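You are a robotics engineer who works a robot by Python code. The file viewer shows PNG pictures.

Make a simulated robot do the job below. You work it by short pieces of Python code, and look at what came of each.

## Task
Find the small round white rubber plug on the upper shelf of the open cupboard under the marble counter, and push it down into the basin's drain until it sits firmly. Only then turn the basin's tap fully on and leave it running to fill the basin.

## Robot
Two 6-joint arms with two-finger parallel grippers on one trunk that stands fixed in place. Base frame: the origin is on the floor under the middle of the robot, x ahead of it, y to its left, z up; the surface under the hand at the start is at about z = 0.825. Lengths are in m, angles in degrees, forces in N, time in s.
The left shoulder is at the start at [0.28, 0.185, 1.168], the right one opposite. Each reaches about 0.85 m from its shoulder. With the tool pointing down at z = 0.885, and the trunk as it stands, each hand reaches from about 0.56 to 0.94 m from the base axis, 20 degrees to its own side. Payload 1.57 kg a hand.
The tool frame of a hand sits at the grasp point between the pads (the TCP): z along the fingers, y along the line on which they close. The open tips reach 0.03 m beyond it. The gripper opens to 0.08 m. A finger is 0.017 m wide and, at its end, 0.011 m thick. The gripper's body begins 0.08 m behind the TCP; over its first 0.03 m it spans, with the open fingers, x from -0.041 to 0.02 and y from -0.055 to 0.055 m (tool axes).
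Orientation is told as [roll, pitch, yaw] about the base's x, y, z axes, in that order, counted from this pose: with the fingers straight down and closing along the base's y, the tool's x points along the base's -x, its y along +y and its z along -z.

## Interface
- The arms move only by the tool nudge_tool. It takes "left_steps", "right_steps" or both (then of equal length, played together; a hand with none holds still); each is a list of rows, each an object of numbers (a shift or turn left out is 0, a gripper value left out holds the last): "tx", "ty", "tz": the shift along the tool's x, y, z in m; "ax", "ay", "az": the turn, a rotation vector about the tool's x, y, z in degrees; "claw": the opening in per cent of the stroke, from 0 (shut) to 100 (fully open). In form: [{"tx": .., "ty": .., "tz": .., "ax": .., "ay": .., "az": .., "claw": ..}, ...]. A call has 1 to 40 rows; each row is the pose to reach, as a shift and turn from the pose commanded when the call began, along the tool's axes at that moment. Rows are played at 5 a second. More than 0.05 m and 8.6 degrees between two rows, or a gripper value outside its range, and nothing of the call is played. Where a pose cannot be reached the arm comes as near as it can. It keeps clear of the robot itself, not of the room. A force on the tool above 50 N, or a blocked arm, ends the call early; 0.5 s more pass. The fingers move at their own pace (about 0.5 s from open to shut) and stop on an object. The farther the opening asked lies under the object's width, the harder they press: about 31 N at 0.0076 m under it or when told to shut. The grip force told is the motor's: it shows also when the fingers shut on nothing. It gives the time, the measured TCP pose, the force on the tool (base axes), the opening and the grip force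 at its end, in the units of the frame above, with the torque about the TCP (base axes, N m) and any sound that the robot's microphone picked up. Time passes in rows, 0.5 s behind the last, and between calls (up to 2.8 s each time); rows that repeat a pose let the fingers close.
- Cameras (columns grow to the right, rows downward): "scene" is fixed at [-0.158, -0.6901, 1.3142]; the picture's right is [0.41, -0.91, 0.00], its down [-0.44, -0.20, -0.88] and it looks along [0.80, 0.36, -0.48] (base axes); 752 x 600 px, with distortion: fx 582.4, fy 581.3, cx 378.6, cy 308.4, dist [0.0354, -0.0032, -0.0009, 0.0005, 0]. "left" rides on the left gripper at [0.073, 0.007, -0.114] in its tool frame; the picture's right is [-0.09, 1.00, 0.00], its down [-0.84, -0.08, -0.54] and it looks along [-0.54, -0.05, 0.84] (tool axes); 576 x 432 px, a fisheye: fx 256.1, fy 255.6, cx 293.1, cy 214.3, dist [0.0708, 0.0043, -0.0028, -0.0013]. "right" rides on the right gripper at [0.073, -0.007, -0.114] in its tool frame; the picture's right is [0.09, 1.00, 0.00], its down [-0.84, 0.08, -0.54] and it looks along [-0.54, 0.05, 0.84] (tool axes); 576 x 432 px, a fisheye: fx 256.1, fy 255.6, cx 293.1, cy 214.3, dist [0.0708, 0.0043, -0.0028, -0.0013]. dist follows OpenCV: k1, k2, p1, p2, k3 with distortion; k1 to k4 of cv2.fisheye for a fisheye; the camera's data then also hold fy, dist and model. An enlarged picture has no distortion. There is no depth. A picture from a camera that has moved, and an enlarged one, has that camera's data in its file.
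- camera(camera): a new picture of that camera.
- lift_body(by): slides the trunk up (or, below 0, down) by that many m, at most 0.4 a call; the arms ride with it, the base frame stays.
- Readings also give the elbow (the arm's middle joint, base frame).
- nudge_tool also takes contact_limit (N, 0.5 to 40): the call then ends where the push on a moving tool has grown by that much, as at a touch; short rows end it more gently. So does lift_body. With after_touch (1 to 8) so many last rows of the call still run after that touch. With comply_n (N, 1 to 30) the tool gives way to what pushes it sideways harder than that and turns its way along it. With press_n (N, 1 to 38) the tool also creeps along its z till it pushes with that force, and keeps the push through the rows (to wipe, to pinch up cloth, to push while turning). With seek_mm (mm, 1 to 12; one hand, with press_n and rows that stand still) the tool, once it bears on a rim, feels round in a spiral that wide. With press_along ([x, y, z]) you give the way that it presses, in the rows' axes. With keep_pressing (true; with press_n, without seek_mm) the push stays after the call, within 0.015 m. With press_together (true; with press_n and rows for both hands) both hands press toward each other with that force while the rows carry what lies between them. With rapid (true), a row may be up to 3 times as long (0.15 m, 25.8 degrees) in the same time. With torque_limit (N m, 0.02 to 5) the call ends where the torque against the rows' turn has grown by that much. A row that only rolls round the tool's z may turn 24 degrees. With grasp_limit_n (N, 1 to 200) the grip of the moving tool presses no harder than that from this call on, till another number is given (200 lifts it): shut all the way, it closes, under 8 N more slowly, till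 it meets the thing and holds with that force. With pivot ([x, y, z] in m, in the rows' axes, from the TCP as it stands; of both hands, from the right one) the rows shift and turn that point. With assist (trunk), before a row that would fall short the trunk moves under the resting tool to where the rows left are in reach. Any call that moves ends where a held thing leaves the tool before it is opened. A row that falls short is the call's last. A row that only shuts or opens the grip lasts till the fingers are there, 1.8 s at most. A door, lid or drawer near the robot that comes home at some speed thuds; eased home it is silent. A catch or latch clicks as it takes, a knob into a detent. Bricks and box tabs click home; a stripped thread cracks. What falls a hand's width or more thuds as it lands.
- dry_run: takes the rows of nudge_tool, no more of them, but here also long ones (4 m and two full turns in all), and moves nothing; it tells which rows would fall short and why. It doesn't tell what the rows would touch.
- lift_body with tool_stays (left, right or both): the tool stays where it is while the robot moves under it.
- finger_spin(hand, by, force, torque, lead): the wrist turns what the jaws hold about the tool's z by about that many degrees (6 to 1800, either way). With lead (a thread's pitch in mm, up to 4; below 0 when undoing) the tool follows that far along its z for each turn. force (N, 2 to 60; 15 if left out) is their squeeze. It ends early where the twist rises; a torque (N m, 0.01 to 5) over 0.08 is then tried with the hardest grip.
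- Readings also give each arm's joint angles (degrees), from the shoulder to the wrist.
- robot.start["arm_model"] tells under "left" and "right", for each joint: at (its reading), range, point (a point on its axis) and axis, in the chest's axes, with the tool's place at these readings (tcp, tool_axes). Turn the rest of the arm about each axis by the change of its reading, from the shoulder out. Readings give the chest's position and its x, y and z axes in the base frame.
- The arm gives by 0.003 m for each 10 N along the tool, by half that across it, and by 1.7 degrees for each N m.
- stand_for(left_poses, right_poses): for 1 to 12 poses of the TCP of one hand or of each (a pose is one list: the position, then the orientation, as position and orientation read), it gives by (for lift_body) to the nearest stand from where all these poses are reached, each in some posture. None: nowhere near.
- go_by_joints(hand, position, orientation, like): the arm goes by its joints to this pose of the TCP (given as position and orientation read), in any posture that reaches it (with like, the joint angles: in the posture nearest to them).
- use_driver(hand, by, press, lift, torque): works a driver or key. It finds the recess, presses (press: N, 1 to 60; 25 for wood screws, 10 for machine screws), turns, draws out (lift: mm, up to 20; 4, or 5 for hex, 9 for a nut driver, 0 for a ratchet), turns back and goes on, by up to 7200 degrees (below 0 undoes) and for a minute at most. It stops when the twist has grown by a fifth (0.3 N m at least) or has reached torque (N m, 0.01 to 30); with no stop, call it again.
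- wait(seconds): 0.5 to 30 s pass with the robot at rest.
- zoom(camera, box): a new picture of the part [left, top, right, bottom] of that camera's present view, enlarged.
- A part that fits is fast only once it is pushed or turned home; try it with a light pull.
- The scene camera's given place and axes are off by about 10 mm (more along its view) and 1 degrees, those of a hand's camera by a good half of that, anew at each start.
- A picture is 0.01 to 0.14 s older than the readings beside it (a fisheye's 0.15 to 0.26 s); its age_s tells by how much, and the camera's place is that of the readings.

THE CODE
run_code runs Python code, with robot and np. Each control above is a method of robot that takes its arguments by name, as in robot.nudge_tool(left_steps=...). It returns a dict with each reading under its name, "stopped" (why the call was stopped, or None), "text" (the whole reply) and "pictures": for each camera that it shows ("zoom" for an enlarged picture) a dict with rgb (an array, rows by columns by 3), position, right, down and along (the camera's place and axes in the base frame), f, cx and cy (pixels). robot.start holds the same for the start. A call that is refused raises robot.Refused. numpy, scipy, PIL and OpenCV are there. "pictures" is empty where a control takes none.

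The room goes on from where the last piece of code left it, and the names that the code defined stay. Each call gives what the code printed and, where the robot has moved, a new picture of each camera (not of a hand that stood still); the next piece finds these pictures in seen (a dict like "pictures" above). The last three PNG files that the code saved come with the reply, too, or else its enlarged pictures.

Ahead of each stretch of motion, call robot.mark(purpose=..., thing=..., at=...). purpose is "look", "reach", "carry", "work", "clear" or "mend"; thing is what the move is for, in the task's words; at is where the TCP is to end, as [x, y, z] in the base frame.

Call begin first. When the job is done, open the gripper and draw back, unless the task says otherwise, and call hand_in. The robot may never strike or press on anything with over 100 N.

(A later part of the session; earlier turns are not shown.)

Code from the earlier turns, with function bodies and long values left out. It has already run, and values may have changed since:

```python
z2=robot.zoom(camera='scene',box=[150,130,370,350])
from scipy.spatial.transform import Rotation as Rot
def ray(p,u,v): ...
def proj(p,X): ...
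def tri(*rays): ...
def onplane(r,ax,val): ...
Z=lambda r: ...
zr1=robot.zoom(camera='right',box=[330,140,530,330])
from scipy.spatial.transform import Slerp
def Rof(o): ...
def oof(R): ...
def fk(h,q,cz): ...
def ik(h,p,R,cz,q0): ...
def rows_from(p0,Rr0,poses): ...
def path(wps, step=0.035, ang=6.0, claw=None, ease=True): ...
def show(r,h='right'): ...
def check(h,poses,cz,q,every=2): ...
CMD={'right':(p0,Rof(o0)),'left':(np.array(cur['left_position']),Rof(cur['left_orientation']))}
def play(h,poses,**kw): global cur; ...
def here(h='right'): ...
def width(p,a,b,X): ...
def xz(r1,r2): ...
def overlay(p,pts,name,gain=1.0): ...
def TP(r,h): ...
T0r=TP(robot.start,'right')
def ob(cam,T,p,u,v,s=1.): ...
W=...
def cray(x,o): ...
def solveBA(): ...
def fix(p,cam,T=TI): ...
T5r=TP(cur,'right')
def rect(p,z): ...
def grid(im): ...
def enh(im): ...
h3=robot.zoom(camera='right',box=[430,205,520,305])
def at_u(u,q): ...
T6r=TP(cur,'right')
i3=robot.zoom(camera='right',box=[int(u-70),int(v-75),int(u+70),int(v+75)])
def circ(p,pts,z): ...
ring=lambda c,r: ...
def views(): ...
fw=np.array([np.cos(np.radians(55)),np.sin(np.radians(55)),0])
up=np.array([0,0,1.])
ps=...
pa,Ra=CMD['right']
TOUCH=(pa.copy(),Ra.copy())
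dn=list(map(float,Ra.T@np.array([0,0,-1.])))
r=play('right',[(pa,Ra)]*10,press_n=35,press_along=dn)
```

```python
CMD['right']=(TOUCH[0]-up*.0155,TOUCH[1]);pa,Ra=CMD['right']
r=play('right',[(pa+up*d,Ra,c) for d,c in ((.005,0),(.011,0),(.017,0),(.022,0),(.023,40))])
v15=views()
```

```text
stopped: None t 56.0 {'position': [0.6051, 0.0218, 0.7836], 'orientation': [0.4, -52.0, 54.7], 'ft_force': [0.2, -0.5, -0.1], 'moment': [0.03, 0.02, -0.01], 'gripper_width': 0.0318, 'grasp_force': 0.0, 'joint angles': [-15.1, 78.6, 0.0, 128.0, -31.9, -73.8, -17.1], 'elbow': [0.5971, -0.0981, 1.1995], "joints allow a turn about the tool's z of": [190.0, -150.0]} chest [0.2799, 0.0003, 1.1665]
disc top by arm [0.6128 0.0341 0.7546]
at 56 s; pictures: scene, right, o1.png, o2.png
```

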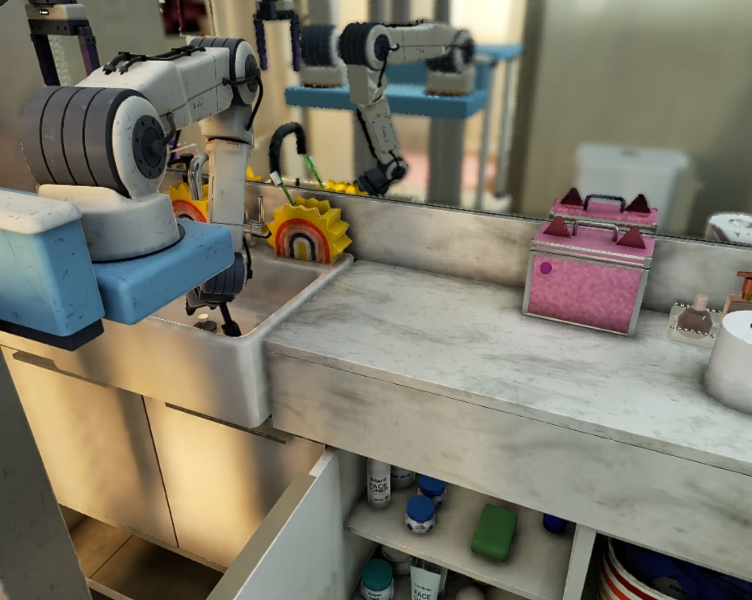

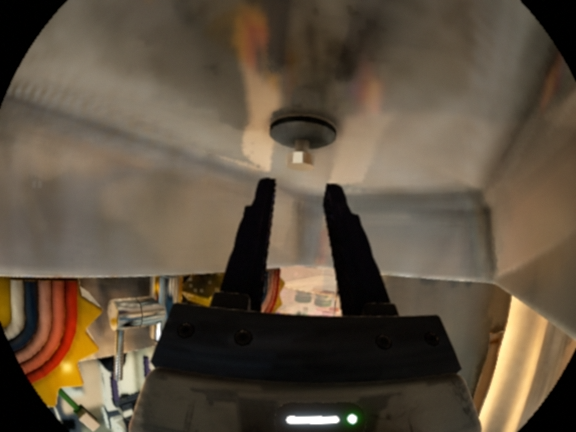

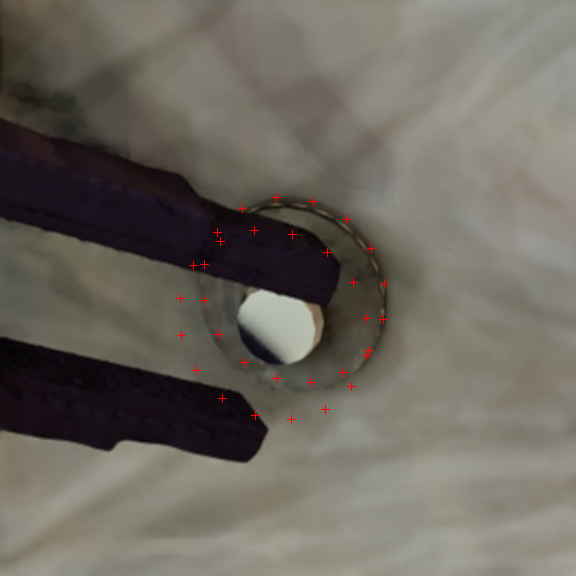

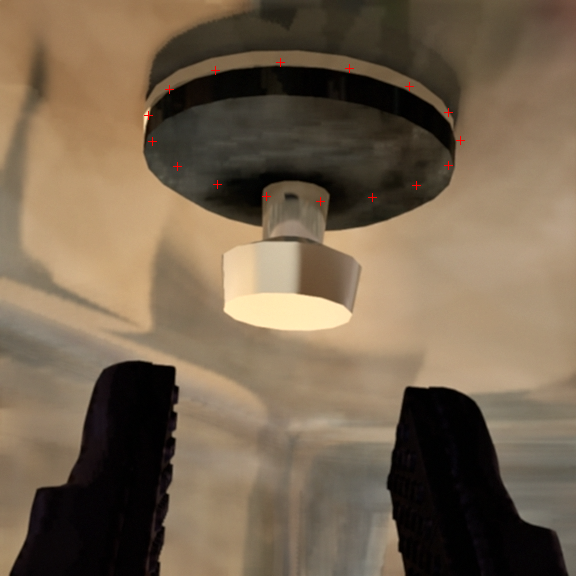

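```python
CMD['right']=(np.array([0.6056,0.0212,0.783]),Ra);pa=CMD['right'][0]
g=np.array([0.6083,0.0232,0.7565])
r=play('right',[(pa+(g-pa)*u,Ra,40) for u in (.25,.6,.88,1,1)]+[(g,Ra,0)],grasp_limit_n=4)
r=robot.wait(seconds=0.5);cur=r;show(r)
v16=views()
```

```text
stopped: None t 58.8 {'position': [0.6071, 0.0225, 0.7572], 'orientation': [0.4, -52.0, 54.7], 'ft_force': [-0.3, -0.1, 0.2], 'mean force': [-0.19, 0.27, 0.29], 'moment': [0.02, 0.01, 0.01], 'gripper_width': 0.0199, 'grasp_force': 3.4, 'joint angles': [-15.4, 82.9, 0.0, 123.1, -31.7, -73.4, -16.7], 'elbow': [0.5958, -0.096, 1.1739], "joints allow a turn about the tool's z of": [190.0, -150.0]} chest [0.2799, 0.0003, 1.1665]
stopped: None t 59.3 {'position': [0.6071, 0.0225, 0.7572], 'orientation': [0.4, -52.0, 54.7], 'ft_force': [-0.3, -0.4, 0.8], 'mean force': [0.24, -0.02, 0.49], 'moment': [0.01, -0.01, 0.02], 'gripper_width': 0.0199, 'grasp_force': 4.5, 'joint angles': [-15.4, 82.9, 0.0, 123.1, -31.7, -73.4, -16.7], 'elbow': [0.5958, -0.096, 1.1739]} chest [0.2799, 0.0003, 1.1665]
disc top by arm [0.6148 0.0348 0.7282]
at 59 s; pictures: scene, right, o1.png, o2.png
```

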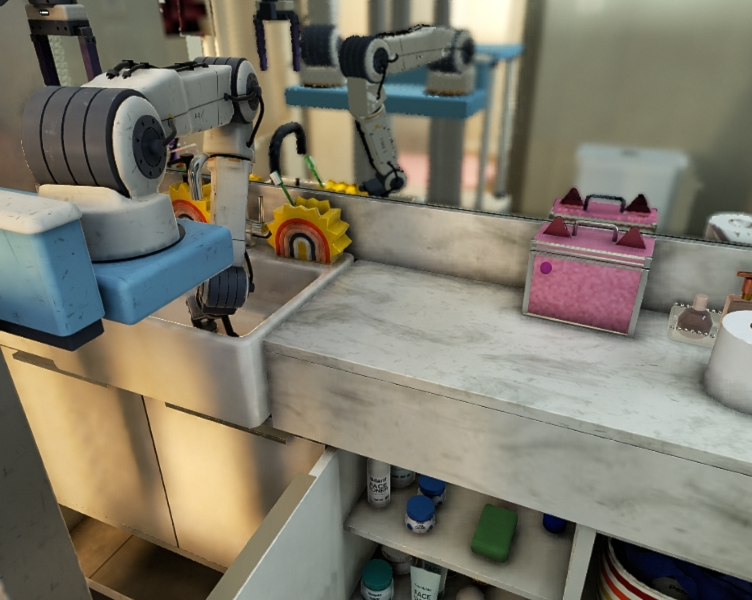

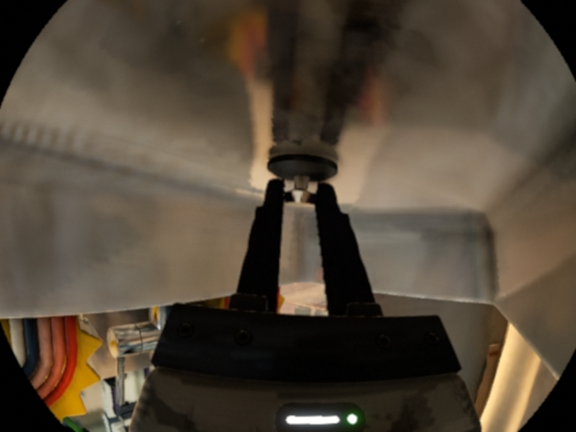

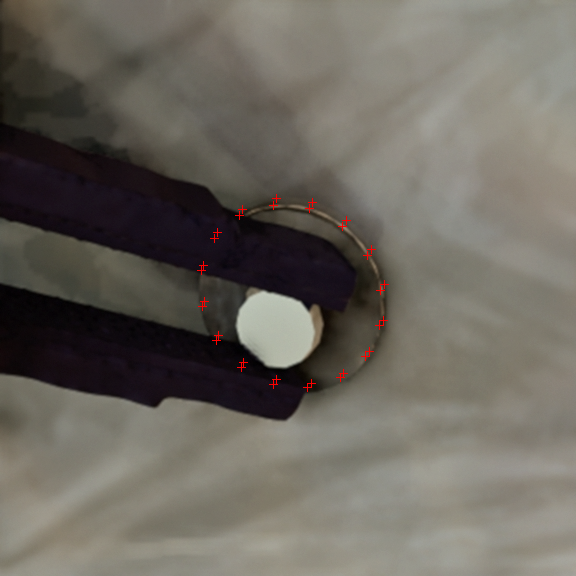

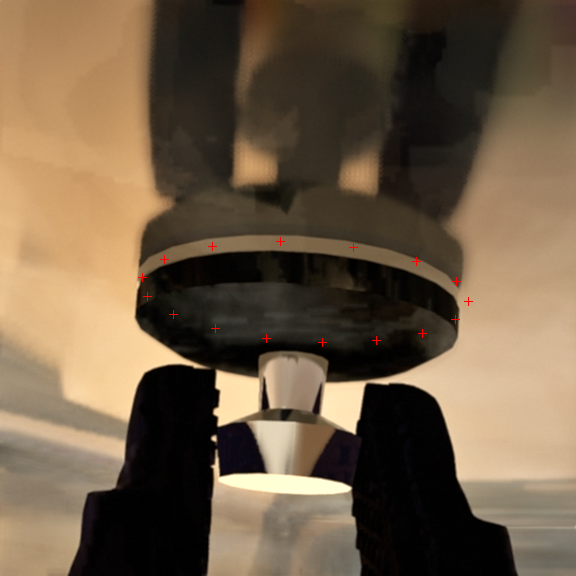

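```python
pa,Ra=CMD['right']
r=play('right',[(pa+up*d,Ra) for d in (0.0004,0.0008,0.0012,0.0016,0.002)],contact_limit=2)
r=robot.wait(seconds=0.6);cur=r;show(r)
v17=views()
```

```text
stopped: None t 60.6 {'position': [0.6075, 0.022, 0.7583], 'orientation': [0.4, -51.9, 54.6], 'ft_force': [-0.1, -1.2, -0.3], 'moment': [0.0, -0.03, 0.0], 'gripper_width': 0.0199, 'grasp_force': 3.8, 'joint angles': [-15.2, 82.7, 0.0, 123.3, -31.9, -73.3, -16.8], 'elbow': [0.597, -0.1005, 1.1751], "joints allow a turn about the tool's z of": [190.0, -150.0]} chest [0.2799, 0.0003, 1.1665]
stopped: None t 61.2 {'position': [0.6076, 0.0219, 0.7584], 'orientation': [0.4, -52.1, 54.7], 'ft_force': [-0.6, 0.0, -1.4], 'mean force': [-0.06, 0.18, -0.04], 'moment': [0.03, 0.0, 0.01], 'gripper_width': 0.0199, 'grasp_force': 3.7, 'joint angles': [-15.1, 82.7, 0.0, 123.3, -31.9, -73.3, -16.8], 'elbow': [0.597, -0.1005, 1.1751]} chest [0.2799, 0.0003, 1.1665]
disc top by arm [0.6154 0.0342 0.7295]
at 61 s; pictures: scene, o1.png, o2.png
```

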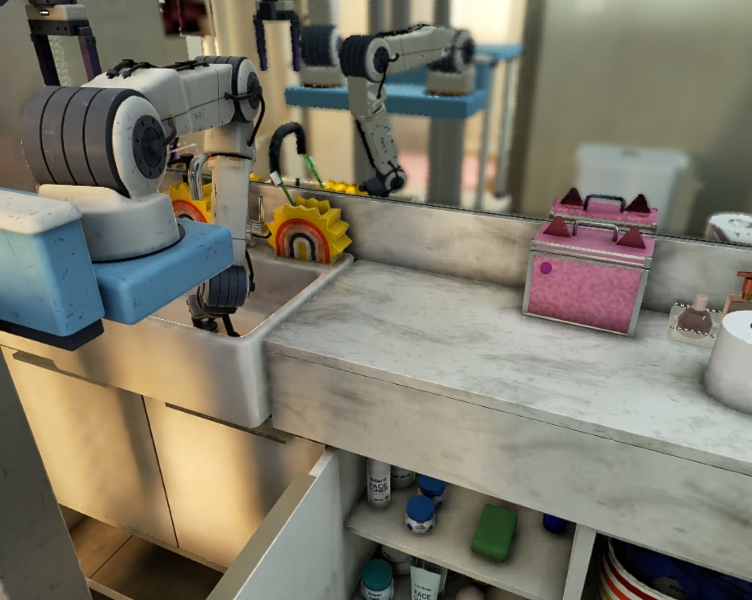

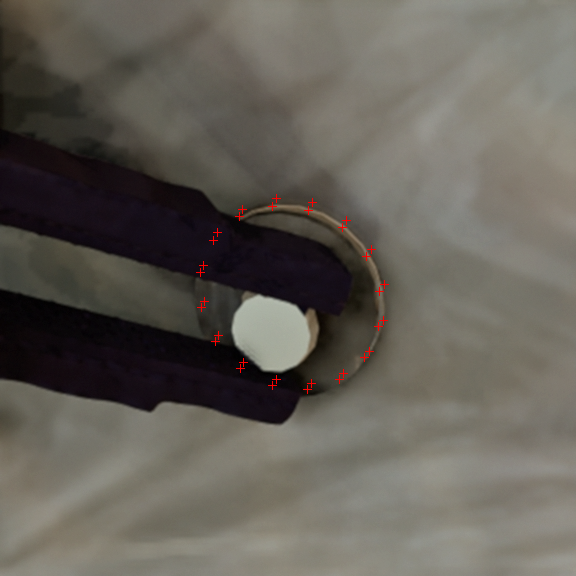

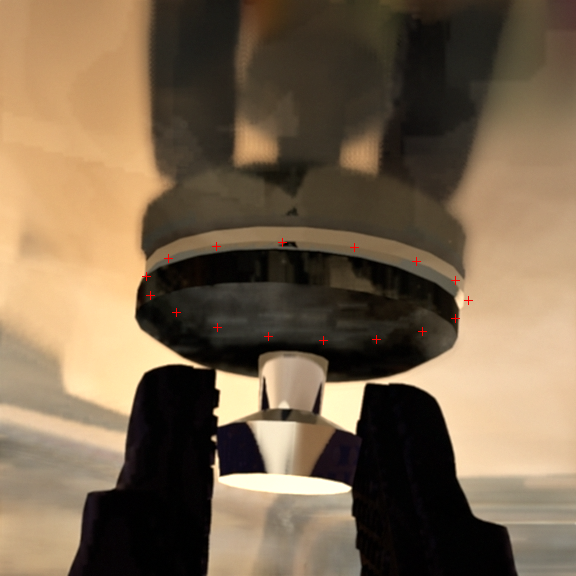

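```python
robot.mark(purpose='work',thing='white rubber plug',at=[0.6075,0.023,0.757])
pa,Ra=CMD['right']
r=play('right',[(pa+[-0.0002*u,0.0008*u,d],Ra) for u,d in zip(np.linspace(.1,1,9),(0.006,0.018,0.03,0.036,0.03,0.018,0.008,0.002,0.0))])
pa,Ra=CMD['right']
r=play('right',[(pa+[0,0,-d],Ra) for d in (0.001,0.002,0.003,0.0037,0.0044,0.005)],contact_limit=2)
v18=views()
```

```text
stopped: None t 63.3 {'position': [0.6071, 0.0235, 0.7587], 'orientation': [0.3, -52.1, 54.5], 'ft_force': [-0.8, -0.1, -0.3], 'moment': [-0.01, -0.01, 0.0], 'gripper_width': 0.0199, 'grasp_force': 3.8, 'joint angles': [-15.6, 82.7, 0.0, 123.5, -31.5, -73.6, -16.7], 'elbow': [0.5983, -0.0942, 1.1712], "joints allow a turn about the tool's z of": [180.0, -150.0]} chest [0.2799, 0.0003, 1.1665]
stopped: stopped in row 4 (right hand): the force on the tool changed by as much as was asked; the commanded pose now lies on the row's line, as far along as the tool got t 64.5 {'position': [0.6058, 0.023, 0.7567], 'orientation': [0.5, -52.0, 54.6], 'ft_force': [0.1, 0.2, 0.6], 'moment': [0.06, -0.03, 0.01], 'gripper_width': 0.0199, 'grasp_force': 4.3, 'joint angles': [-15.5, 83.0, 0.0, 123.2, -31.6, -73.6, -16.8], 'elbow': [0.5989, -0.0985, 1.1737], "joints allow a turn about the tool's z of": [180.0, -150.0]} chest [0.2799, 0.0003, 1.1665]
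disc top by arm [0.6135 0.0353 0.7277]
at 65 s; pictures: scene, o1.png, o2.png
```

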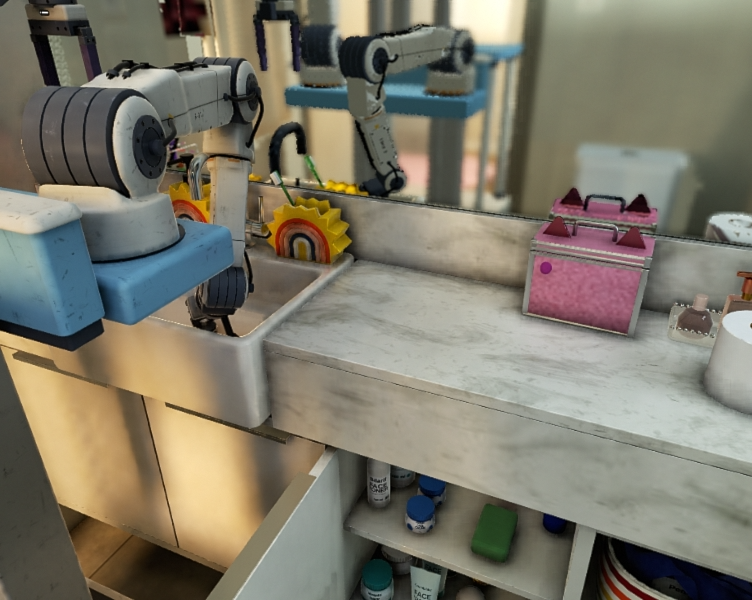

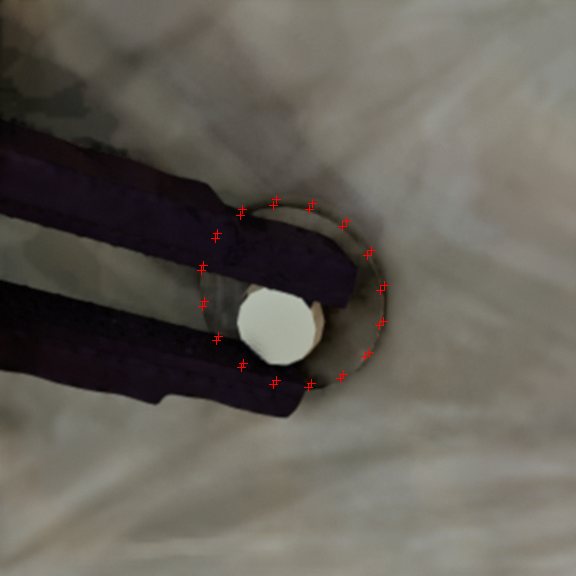

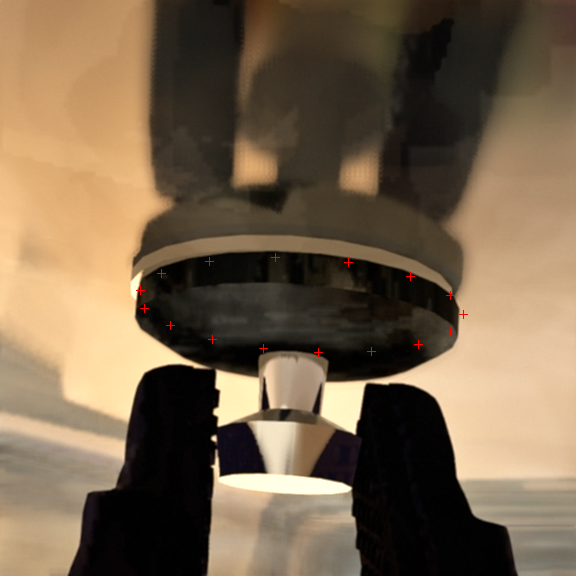

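```python
robot.mark(purpose='work',thing='white rubber plug',at=[0.605,0.020,0.772])
pa,Ra=CMD['right'];pa=pa+[0.0005,-0.0003,0]
ps=[(pa,Ra,0),(pa,Ra,40),(pa+up*.007-fw*.001,Ra,40),(pa+up*.016-fw*.002,Ra,40),(pa+up*.022-fw*.003,Ra,40),(pa+up*.023-fw*.003,Ra,35),(pa+up*.023-fw*.003,Ra,0)]
r=play('right',ps)
v19=views()
```

```text
stopped: None t 68.3 {'position': [0.6071, 0.0205, 0.7808], 'orientation': [0.5, -52.0, 54.6], 'ft_force': [0.2, -0.7, -1.0], 'moment': [-0.03, 0.03, 0.02], 'gripper_width': 0.0, 'grasp_force': 15.8, 'joint angles': [-15.0, 78.9, 0.0, 127.1, -32.0, -73.2, -16.8], 'elbow': [0.5978, -0.1009, 1.194], "joints allow a turn about the tool's z of": [190.0, -150.0]} chest [0.2799, 0.0003, 1.1665]
disc top by arm [0.6148 0.0328 0.7518]
at 68 s; pictures: scene, right, o1.png, o2.png
```

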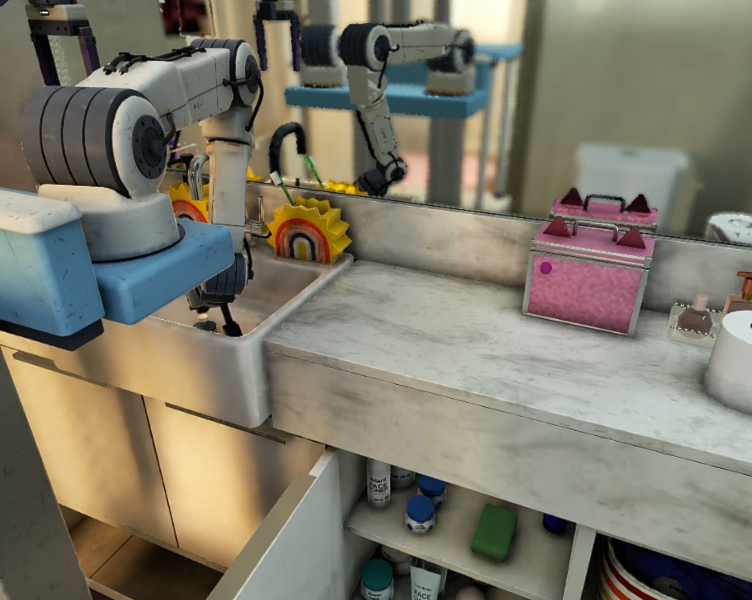

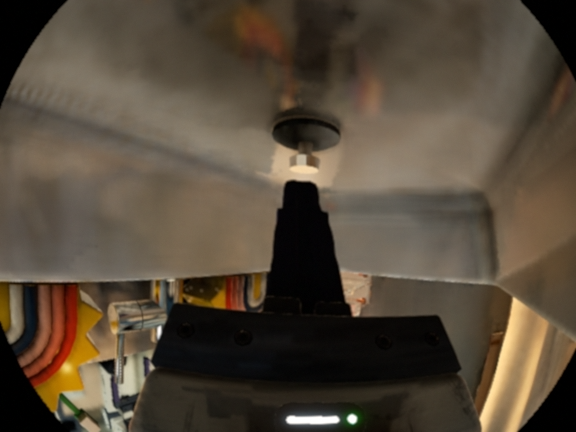

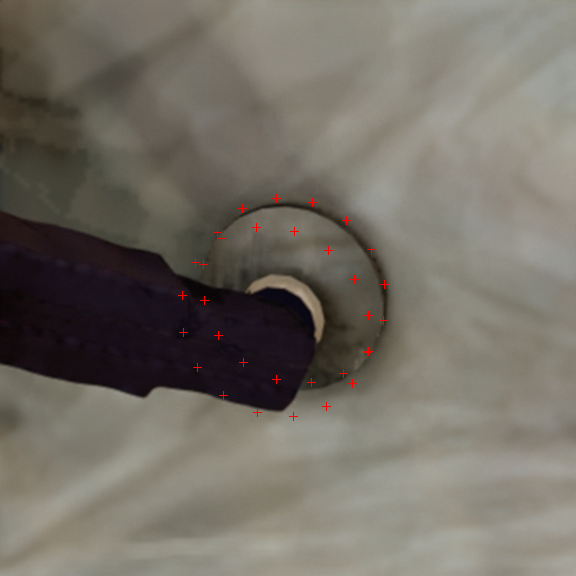

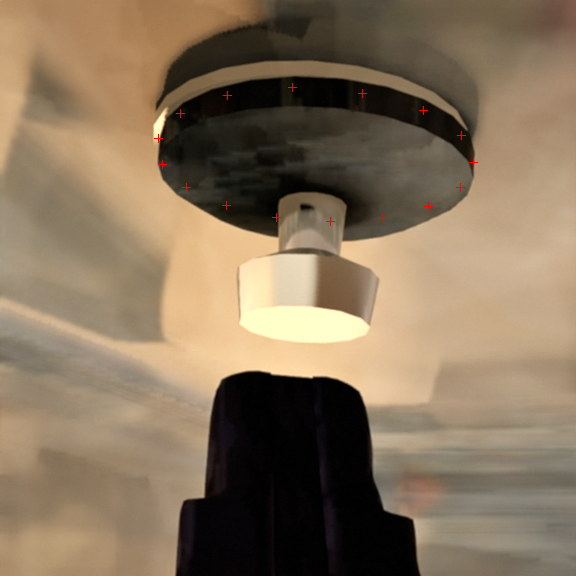

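```python
pa,Ra=CMD['right']
r=play('right',[(pa+[-0.002,0.0008,-d],Ra) for d in (0.003,0.006,0.008,0.0095,0.011)],contact_limit=3,grasp_limit_n=200)
pa,Ra=CMD['right'];TOUCH=(pa.copy(),Ra.copy())
dn=list(map(float,Ra.T@np.array([0,0,-1.])))
r=play('right',[(pa,Ra)]*10,press_n=38,press_along=dn)
pa,Ra=CMD['right']
r=play('right',[(pa-up*d,Ra) for d in (.0013,.0026,.0026,.0026)]);print(r['text'][-200:])
v20=views()
```

```text
stopped: stopped in row 5 (right hand): the force on the tool changed by as much as was asked; the commanded pose now lies on the row's line, as far along as the tool got t 69.7 {'position': [0.6052, 0.0214, 0.7741], 'orientation': [0.5, -52.2, 54.6], 'ft_force': [1.1, 0.2, 1.0], 'moment': [0.03, -0.02, 0.02], 'gripper_width': 0.0, 'grasp_force': 15.9, 'joint angles': [-15.0, 80.2, 0.0, 126.3, -32.0, -73.7, -17.1], 'elbow': [0.6002, -0.1013, 1.1884], "joints allow a turn about the tool's z of": [190.0, -150.0]} chest [0.2799, 0.0003, 1.1665]
stopped: None t 72.0 {'position': [0.6082, 0.0225, 0.7727], 'orientation': [-0.2, -54.6, 55.1], 'ft_force': [-0.2, 0.5, 37.3], 'mean force': [-0.6, -0.02, 30.7], 'moment': [0.63, -0.42, 0.03], 'gripper_width': 0.0, 'grasp_force': 15.8, 'joint angles': [-14.3, 82.1, 0.0, 124.9, -33.1, -76.3, -17.7], 'elbow': [0.6011, -0.1056, 1.1784], "joints allow a turn about the tool's z of": [190.0, -150.0]} chest [0.279, -0.0009, 1.1677]
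stopped: None t 72.9 {'position': [0.6081, 0.0224, 0.7725], 'orientation': [-0.4, -54.9, 55.1], 'ft_force': [-0.6, -0.7, 43.7], 'mean force': [-0.37, -0.39, 43.26], 'moment': [0.65, -0.5, 0.02], 'gripper_width': 0.0, 'grasp_force': 16.2, 'joint angles': [-14.2, 82.4, 0.0, 124.7, -33.1, -76.8, -17.9], 'elbow': [0.6001, -0.1019, 1.1779], "joints allow a turn about the tool's z of": [190.0, -150.0]} chest [0.2789, -0.001, 1.1678]
tool's z of: [190.0, -150.0]
trunk travel left (down, up): [-0.763, 0.227]
chest position: [0.2789, -0.001, 1.1678]
chest axes: [[1.0, -0.0001, 0.0011], [0.0001, 1.0, 0.0001], [-0.0011, -0.0001, 1.0]]
disc top by arm [0.6169 0.0357 0.7443]
at 73 s; pictures: scene, right, o1.png, o2.png
```

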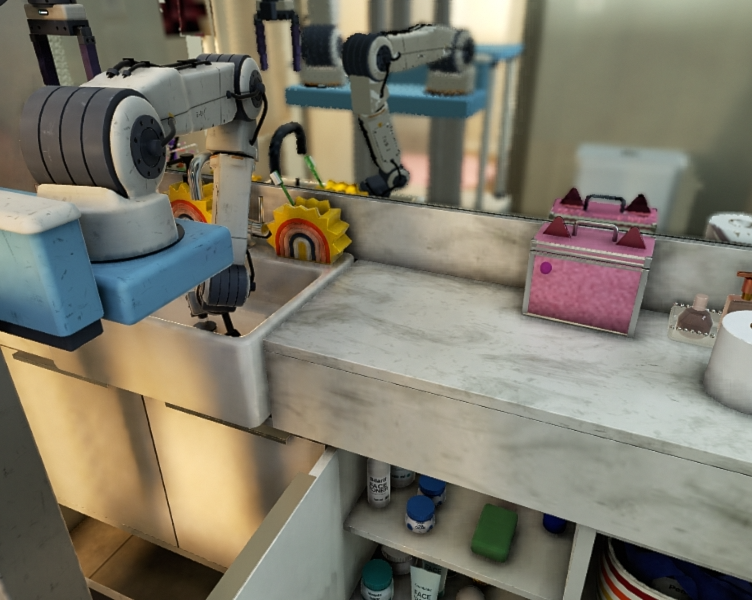

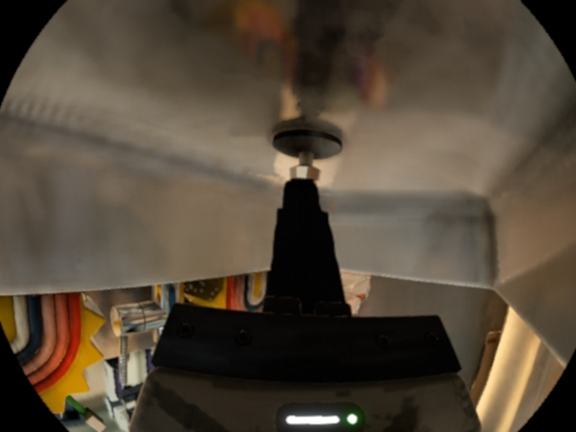

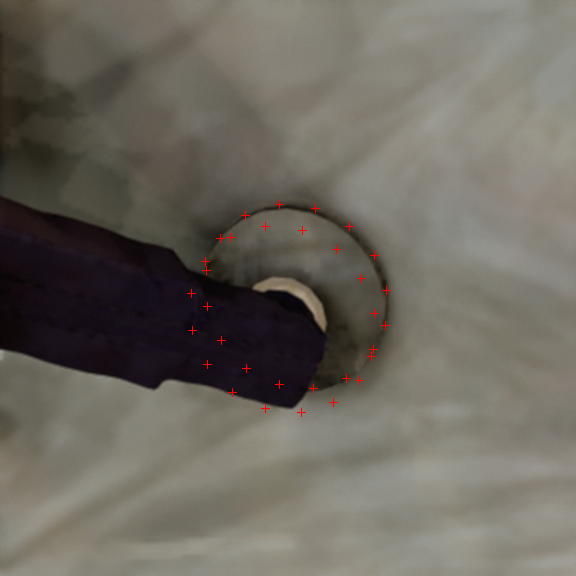

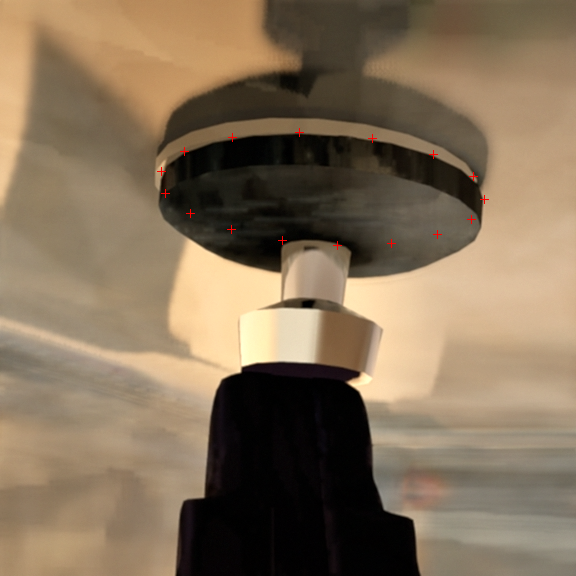

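```python
H3=fix(Z(h3),'right',T5r);Z2=fix(Z(z2),'scene');ZR1=fix(Z(zr1),'right',T0r)
print('spout end',tri(ray(H3,430,358),ray(Z2,205,188),ray(ZR1,391,305)))
sp=np.array([onplane(ray(H3,*uv),1,0.04) for uv in [(215,130),(214,240),(216,340),(232,400),(280,435),(370,465),(415,455),(431,415),(430,358)]]);print(sp)
def seg(P,n=8): return np.vstack([np.linspace(P[i],P[i+1],n) for i in range(len(P)-1)])
OBS={'spout':(seg(sp),.012),'brush':(seg(np.array([[0.779,-0.05,0.995],[0.785,-0.09,0.93]])),.008),
 'sun':(np.vstack([seg(np.array([[x,-.0355,.868],[x,-.04,.9035],[x,-.057,.933],[x,-.087,.952],[x,-.12,.955]])) for x in(.751,.77,.79)]),0.),
 'left':(seg(np.array([[.552,.105,1.134],[.552,.105,1.25],[.552,.12,1.40]])),.02)}
def box(x,y,z,n=5): return np.array(np.meshgrid(np.linspace(*x,n),np.linspace(*y,n),np.linspace(*z,n))).reshape(3,-1).T
def handpts(w): return np.vstack([box((-.0085,.0085),(-w-.011,w+.011),(0,.03)),box((-.0085,.0085),(-w-.016,w+.016),(-.08,0),7),box((-.041,.02),(-.042,.042),(-.125,-.08),7),box((-.05,.035),(-.035,.035),(-.19,-.125)),box((-.035,.035),(-.045,.045),(-.26,-.19)),box((.06,.11),(-.027,.008),(-.16,-.11))])
def gaps(p,R,w):
    X=p+handpts(w)@R.T
    return {k:round(float(np.linalg.norm(X[:,None]-o[None],axis=2).min()-rr),3) for k,(o,rr) in OBS.items()}
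HUB=np.array([0.774,-0.015,0.8825]);RL=0.057
def lever_pose(phi,th,yaw=15):
    R=Rof([0,-th,yaw]);g=HUB+RL*np.array([-np.sin(np.radians(phi)),0,np.cos(np.radians(phi))])
    return g-0.019*R[:,2],R
gp,gR=lever_pose(0,48)
pre=gp+np.array([-0.03,-0.008,0.012])
start=TOUCH[0]-up*.0195
ps=path([(start,oof(TOUCH[1])),(TOUCH[0]+up*.03,oof(TOUCH[1])),([0.612,0.012,0.865],[0,-50,53]),([0.665,-0.033,0.94],[0,-48,30]),(pre,[0,-48,15])],step=.028)
q=np.array(cur['right_joint angles'])
for e in ps:
    q,err=ik('right',e[0],e[1],1.167,q);print(np.round(e[0],3),np.round(q),round(err,4),gaps(e[0],e[1],.013),np.round(e[0]+e[1]@np.array([.1,-.01,-.14]),3))
for phi in (0,15,30,45,60,75,90):
    p,R=lever_pose(phi,48+phi*.22);q,err=ik('right',p,R,1.167,q);print(phi,np.round(p,3),np.round(q),round(err,4),gaps(p,R,.013))
```

```text
spout end (array([0.657 , 0.0362, 0.9729]), [0.002733893115582185, 0.0022856650393985396, 0.0010926580445606716])
[[0.7769 0.04   0.8475]
 [0.778  0.04   0.9201]
 [0.7772 0.04   0.9847]
 [0.7673 0.04   1.0206]
 [0.7388 0.04   1.0347]
 [0.6915 0.04   1.0385]
 [0.6703 0.04   1.0271]
 [0.6627 0.04   1.0041]
 [0.6624 0.04   0.9742]]
[0.605 0.021 0.764] [-15.  82.   0. 125. -32. -74. -17.] 0.0 {'spout': 0.138, 'brush': 0.187, 'sun': 0.135, 'left': 0.252} [ 0.515 -0.125  0.771]
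[0.605 0.021 0.782] [-15.  79.   0. 128. -32. -74. -17.] 0.0 {'spout': 0.127, 'brush': 0.18, 'sun': 0.133, 'left': 0.238} [ 0.515 -0.125  0.789]
[0.605 0.021 0.808] [-15.  74.   0. 132. -32. -73. -16.] 0.0 {'spout': 0.109, 'brush': 0.172, 'sun': 0.133, 'left': 0.218} [ 0.515 -0.125  0.815]
[0.607 0.019 0.835] [-15.  68.   0. 136. -32. -71. -15.] 0.0 {'spout': 0.092, 'brush': 0.164, 'sun': 0.127, 'left': 0.196} [ 0.515 -0.127  0.844]
[0.611 0.013 0.86 ] [-15.  62.   0. 139. -31. -68. -14.] 0.0 {'spout': 0.081, 'brush': 0.154, 'sun': 0.119, 'left': 0.177} [ 0.516 -0.13   0.873]
[0.617 0.005 0.881] [-14.  57.   0. 141. -30. -65. -12.] 0.0 {'spout': 0.078, 'brush': 0.145, 'sun': 0.108, 'left': 0.164} [ 0.517 -0.134  0.896]
[ 0.628 -0.009  0.902] [-14.  52.   0. 143. -27. -63.  -9.] 0.0 {'spout': 0.073, 'brush': 0.137, 'sun': 0.092, 'left': 0.154} [ 0.516 -0.138  0.919]
[ 0.642 -0.023  0.92 ] [-14.  48.   0. 145. -22. -60.  -6.] 0.0 {'spout': 0.057, 'brush': 0.117, 'sun': 0.074, 'left': 0.148} [ 0.516 -0.138  0.939]
[ 0.659 -0.032  0.935] [-15.  44.   0. 144. -15. -56.  -3.] 0.0 {'spout': 0.045, 'brush': 0.093, 'sun': 0.057, 'left': 0.143} [ 0.519 -0.132  0.955]
[ 0.677 -0.033  0.947] [-18.  41.   0. 142.  -8. -52.  -1.] 0.0 {'spout': 0.038, 'brush': 0.072, 'sun': 0.04, 'left': 0.134} [ 0.529 -0.118  0.967]
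[ 0.701 -0.032  0.957] [-20.  40.   0. 139.  -1. -46.   0.] 0.0 {'spout': 0.036, 'brush': 0.049, 'sun': 0.022, 'left': 0.12} [ 0.545 -0.102  0.976]
[ 0.72  -0.029  0.962] [-21.  39.   0. 135.   5. -42.  -1.] 0.0 {'spout': 0.028, 'brush': 0.033, 'sun': 0.013, 'left': 0.113} [ 0.56  -0.088  0.981]
[ 0.73  -0.027  0.964] [-22.  39.   0. 133.   8. -40.  -1.] 0.0 {'spout': 0.024, 'brush': 0.027, 'sun': 0.013, 'left': 0.109} [ 0.568 -0.081  0.984]
0 [ 0.76  -0.019  0.952] [-21.  43.   0. 126.   8. -37.  -2.] 0.0 {'spout': 0.014, 'brush': 0.016, 'sun': 0.015, 'left': 0.108}
15 [ 0.745 -0.019  0.949] [-22.  45.   0. 130.   8. -46.  -1.] 0.0 {'spout': 0.017, 'brush': 0.026, 'sun': 0.013, 'left': 0.105}
30 [ 0.731 -0.019  0.943] [-24.  47.   0. 133.   9. -55.   0.] 0.0 {'spout': 0.018, 'brush': 0.04, 'sun': 0.011, 'left': 0.107}
45 [ 0.718 -0.019  0.933] [-25.  51.   0. 135.   9. -64.   1.] 0.0 {'spout': 0.019, 'brush': 0.051, 'sun': 0.009, 'left': 0.116}
60 [ 0.709 -0.019  0.92 ] [-26.  56.   0. 136.  10. -73.   2.] 0.0 {'spout': 0.023, 'brush': 0.061, 'sun': 0.012, 'left': 0.13}
75 [ 0.702 -0.019  0.905] [-27.  62.   0. 136.  11. -81.   3.] 0.0 {'spout': 0.029, 'brush': 0.07, 'sun': 0.014, 'left': 0.145}
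90 [ 0.7  -0.02  0.89] [-27.  68.   0. 133.  11. -88.   4.] 0.0 {'spout': 0.036, 'brush': 0.078, 'sun': 0.015, 'left': 0.163}
at 73 s; pictures: none, as the robot has not moved
```

```python
pre=gp+np.array([-0.035,-0.005,0.014])
CMD['right']=(start,TOUCH[1])
ps=path([here(),(TOUCH[0]+up*.03,oof(TOUCH[1])),([0.612,0.012,0.865],[0,-50,53]),([0.665,-0.026,0.945],[0,-48,30]),(pre,[0,-48,15])],step=.028)
ps=[(e[0],e[1],0 if i<4 else min(30,(i-3)*6)) for i,e in enumerate(ps)]
robot.mark(purpose='reach',thing="basin's tap",at=list(map(float,gp)))
r=play('right',ps)
T7r=TP(cur,'right');T7l=TP(cur,'left')
m1=robot.zoom(camera='right',box=[215,80,395,260])
m2=robot.zoom(camera='left',box=[222,110,272,160])
m3=robot.zoom(camera='scene',box=[170,110,340,260])
```

```text
stopped: None t 76.0 {'position': [0.7244, -0.0228, 0.9668], 'orientation': [-0.2, -48.0, 15.2], 'ft_force': [-0.3, 0.7, 0.4], 'moment': [0.01, 0.0, 0.0], 'gripper_width': 0.0241, 'grasp_force': 0.1, 'joint angles': [-22.9, 38.7, 0.0, 133.4, 9.3, -40.1, -1.9], 'elbow': [0.4953, -0.0942, 1.4027], "joints allow a turn about the tool's z of": [170.0, -170.0]} chest [0.2801, 0.0003, 1.1676]
at 76 s; pictures: scene, right, 160_zoom.png, 161_zoom.png, 162_zoom.png
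```

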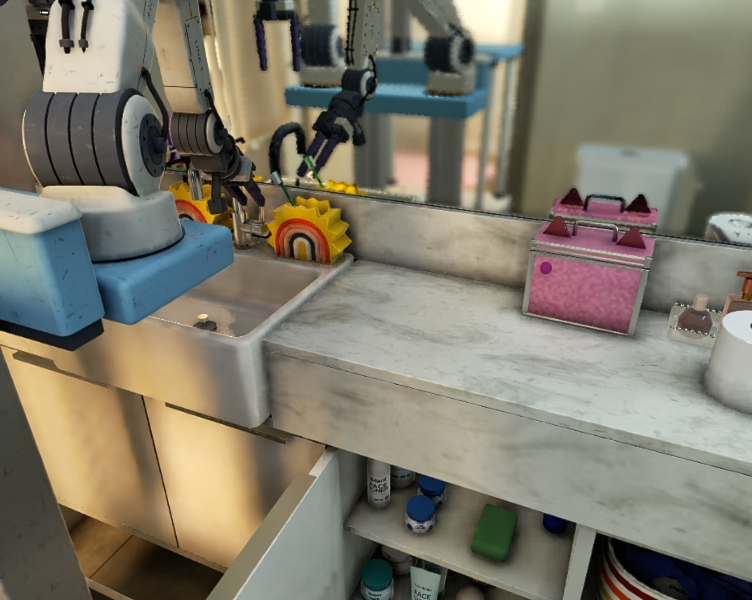

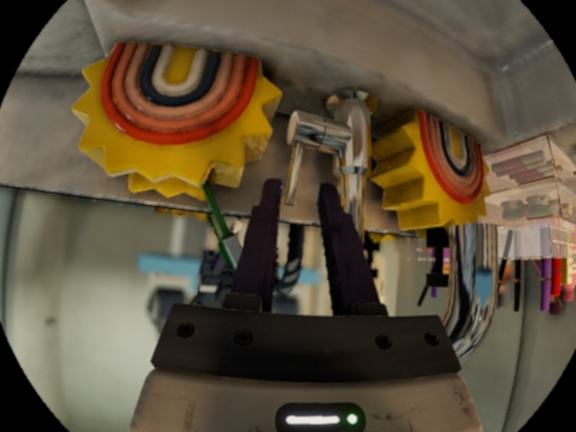

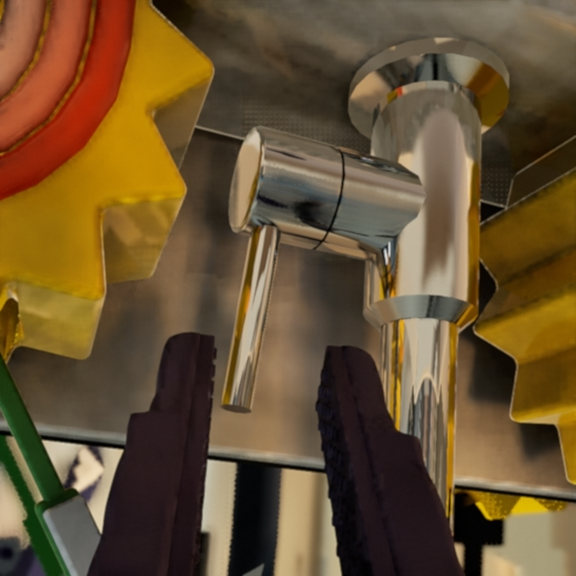

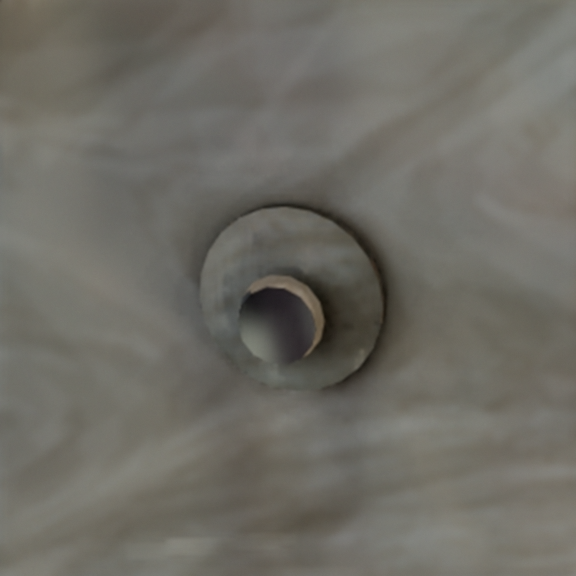

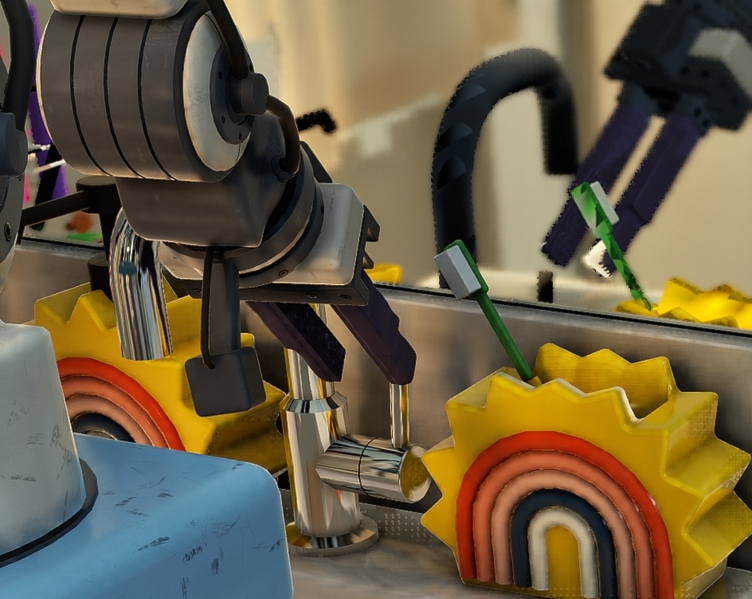

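```python
W['levertop'].append(ob('right',T7r,Z(m1),236,408));W['pinbase'].append(ob('right',T7r,Z(m1),265,230));W['hubend'].append(ob('right',T7r,Z(m1),244,181));W['sunA'].append(ob('right',T7r,Z(m1),185,191));W['sun0'].append(ob('right',T7r,Z(m1),213,67))
CAL,PT=solveBA()
M1=fix(Z(m1),'right',T7r)
print('pin dia',width(M1,(221,404),(252,409),PT['levertop']),'hub dia',width(M1,(343,149),(318,250),PT['hubend']))
print('seam',tri(ray(M1,331,199),ray(fix(Z(i3),'right',T6r),465,114)))
print(onplane(ray(M1,236,408),0,PT['levertop'][0]))
```

```text
cost 25.64609454823804 n 260 max 2.62246787328014
scene [ 0.0089  0.0043 -0.0103] [ 0.5243 -0.2056 -0.2624]
right [ 0.0053 -0.0033 -0.0097] [0.3845 0.3977 0.1497]
left [ 0.001  -0.0056 -0.0007] [ 0.1452  0.0441 -0.0965]
[ 0.0009  0.008   0.0181  0.0341  0.0187 -0.0889]
knob [ 0.6321 -0.6454  0.442 ]
disc [ 0.6308 -0.6452  0.4204]
shelfdiv [ 0.5328 -0.7019  0.4148]
shelfL [ 0.5317 -0.3003  0.414 ]
drain [0.6149 0.0354 0.7233]
levertop [ 0.7731 -0.0161  0.9501]
tapbase [0.7733 0.0396 0.8424]
door [ 0.4329 -0.3109  0.6285]
door2 [ 0.4308 -0.2809  0.6282]
apronR [ 0.4908 -1.0625  0.6477]
dot [ 0.7273 -0.5814  0.9169]
hubend [ 0.7762 -0.018   0.8824]
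pinbase [ 0.7754 -0.0103  0.8965]
sunA [ 0.7509 -0.0397  0.9034]
sunB [ 0.7518 -0.0565  0.9329]
sun0 [ 0.7512 -0.0353  0.8682]
brush [ 0.7732 -0.0435  0.9961]
pin dia 0.008471888269565851 hub dia 0.028476284296984563
seam (array([0.7754, 0.0096, 0.8821]), [0.00029997927499526763, 0.0002999792749953549])
[ 0.7731 -0.0159  0.9501]
at 76 s; pictures: none, as the robot has not moved
```

```python
HUB=np.array([0.7753,-0.015,0.8823]);RL=0.057;PH0=1.3
def lever_pose(phi,th,yaw=14,roll=0):
    R=Rof([0,-th,yaw])@Rot.from_euler('z',roll,degrees=True).as_matrix();a=np.radians(phi+PH0)
    g=HUB+RL*np.array([-np.sin(a),0,np.cos(a)])
    return g-0.019*R[:,2],R
def pin(phi):
    a=np.radians(phi+PH0);return np.array([-np.sin(a),-.105,np.cos(a)])
def lp(phi): return lever_pose(phi,48+phi*.22,14,np.interp(phi,[0,60,90],[-8,-3,5]))
for phi in (0,15,30,45,60,75,90): print(phi,[round(float(np.degrees(pin(phi)@lever_pose(phi,48+phi*.22,14,ro)[1][:,1])),1) for ro in(-12,-8,0,8)])
```

```text
0 [-13.9, -11.1, -5.5, 0.2]
15 [-8.6, -6.4, -1.9, 2.6]
30 [-3.3, -1.8, 1.4, 4.5]
45 [1.7, 2.6, 4.2, 5.7]
60 [6.2, 6.3, 6.3, 6.2]
75 [9.9, 9.2, 7.6, 5.9]
90 [12.6, 11.1, 8.0, 4.8]
at 76 s; pictures: none, as the robot has not moved
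```

```python
def lp(phi): return lever_pose(phi,48+phi*.22,np.interp(phi,[0,60,90],[14,11,10]),7)
for phi in (0,15,30,45,60,75,90): print(phi,gaps(*lp(phi),.012 if phi==0 else .005))
gp,gR=lp(0);pa,Ra=CMD['right']
sl=Slerp([0,1],Rot.from_matrix([Ra,gR]))
ps=[(pa+(gp-pa)*u,sl(min(1,u*1.3)).as_matrix(),30) for u in (.15,.42,.7,.9,1)]
r=play('right',ps,contact_limit=4)
if not r['stopped']:
    r=play('right',[(gp,gR,0)],grasp_limit_n=12)
n1=robot.zoom(camera='right',box=[215,80,395,260])
n2=robot.zoom(camera='scene',box=[170,110,340,260])
```

```text
0 {'spout': 0.018, 'brush': 0.019, 'sun': 0.016, 'left': 0.107}
15 {'spout': 0.019, 'brush': 0.034, 'sun': 0.02, 'left': 0.104}
30 {'spout': 0.019, 'brush': 0.047, 'sun': 0.016, 'left': 0.103}
45 {'spout': 0.019, 'brush': 0.058, 'sun': 0.015, 'left': 0.108}
60 {'spout': 0.02, 'brush': 0.068, 'sun': 0.016, 'left': 0.12}
75 {'spout': 0.024, 'brush': 0.077, 'sun': 0.018, 'left': 0.137}
90 {'spout': 0.03, 'brush': 0.084, 'sun': 0.019, 'left': 0.154}
stopped: None t 78.1 {'position': [0.7603, -0.0175, 0.9529], 'orientation': [7.4, -47.4, 3.9], 'ft_force': [0.6, -0.2, 0.2], 'moment': [-0.01, 0.02, 0.02], 'gripper_width': 0.0241, 'grasp_force': 0.1, 'joint angles': [-21.8, 43.1, 0.0, 125.3, 9.9, -36.4, 4.1], 'elbow': [0.5134, -0.0925, 1.3849], "joints allow a turn about the tool's z of": [160.0, -170.0]} chest [0.2801, 0.0003, 1.1676]
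stopped: None t 79.3 {'position': [0.7609, -0.0176, 0.9532], 'orientation': [7.8, -47.3, 3.6], 'ft_force': [0.9, -3.5, 0.5], 'mean force': [0.1, -0.87, 0.13], 'moment': [0.08, 0.0, 0.03], 'gripper_width': 0.0088, 'grasp_force': 21.6, 'joint angles': [-21.7, 43.2, 0.0, 125.4, 9.6, -36.5, 4.5], 'elbow': [0.5129, -0.0917, 1.3807], "joints allow a turn about the tool's z of": [160.0, -170.0]} chest [0.2801, 0.0001, 1.1676]
at 79 s; pictures: scene, right, 166_zoom.png, 167_zoom.png
```

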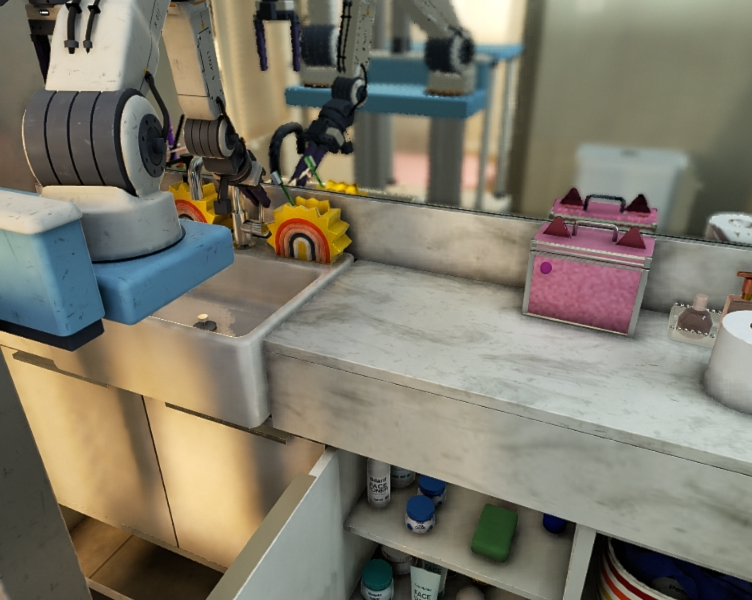

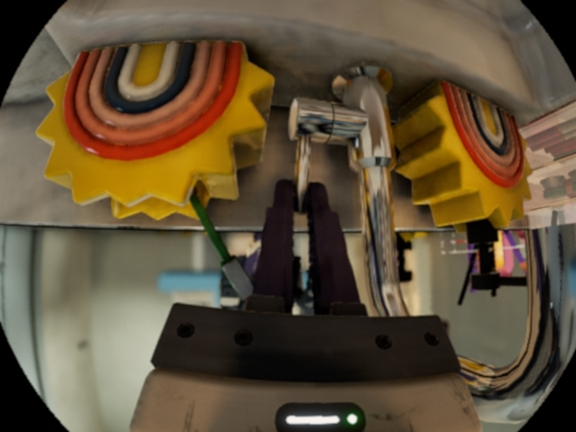

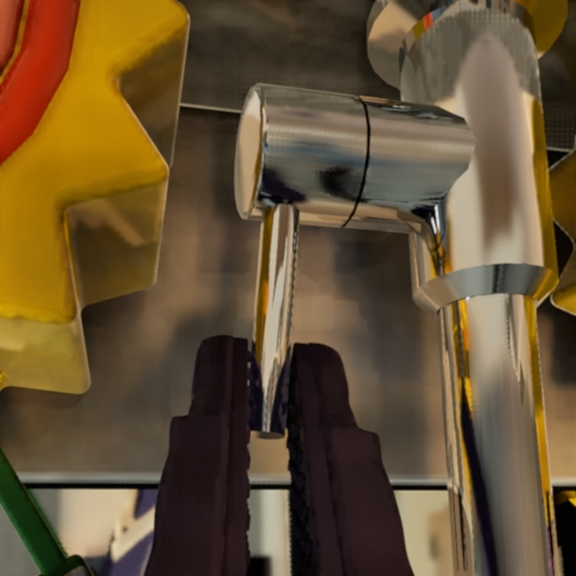

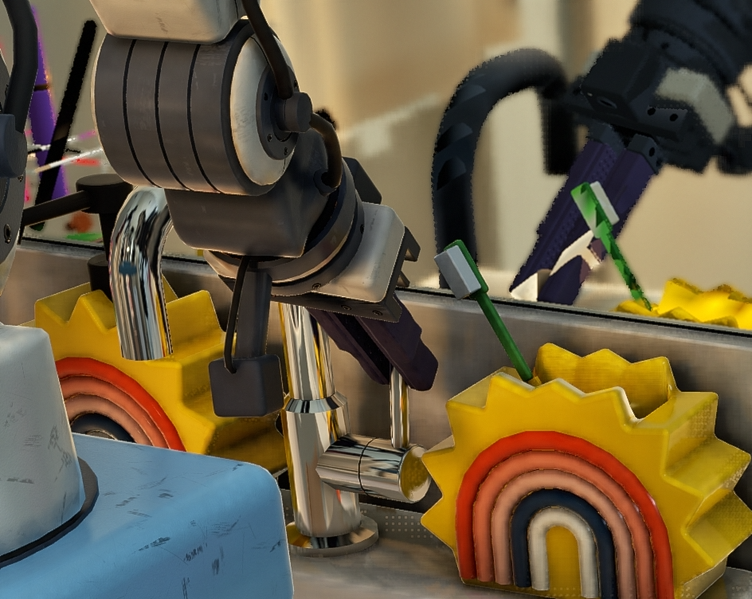

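```python
robot.mark(purpose='work',thing="basin's tap",at=list(map(float,lp(30)[0])))
r=play('right',[lp(a) for a in (2,5,8,12,16,20,24,28,30)],contact_limit=10);print(r['text'][-250:])
n1=robot.zoom(camera='right',box=[215,80,395,260])
n2=robot.zoom(camera='scene',box=[130,130,380,350])
```

```text
stopped: None t 81.7 {'position': [0.7318, -0.0183, 0.9452], 'orientation': [8.9, -54.5, 1.0], 'ft_force': [2.2, 0.6, 3.2], 'moment': [-0.22, -0.17, -0.1], 'gripper_width': 0.0099, 'grasp_force': 12.0, 'joint angles': [-25.3, 47.0, 0.0, 132.8, 13.4, -54.8, 6.3], 'elbow': [0.52, -0.0714, 1.3653], "joints allow a turn about the tool's z of": [160.0, -180.0]} chest [0.2801, 0.0003, 1.1677]
ow: [0.52, -0.0714, 1.3653]
right joints allow a turn about the tool's z of: [160.0, -180.0]
trunk travel left (down, up): [-0.763, 0.227]
chest position: [0.2801, 0.0003, 1.1677]
chest axes: [[1.0, 0.0, -0.0001], [0.0, 1.0, 0.0], [0.0001, 0.0, 1.0]]
at 82 s; pictures: scene, right, 170_zoom.png, 171_zoom.png
```

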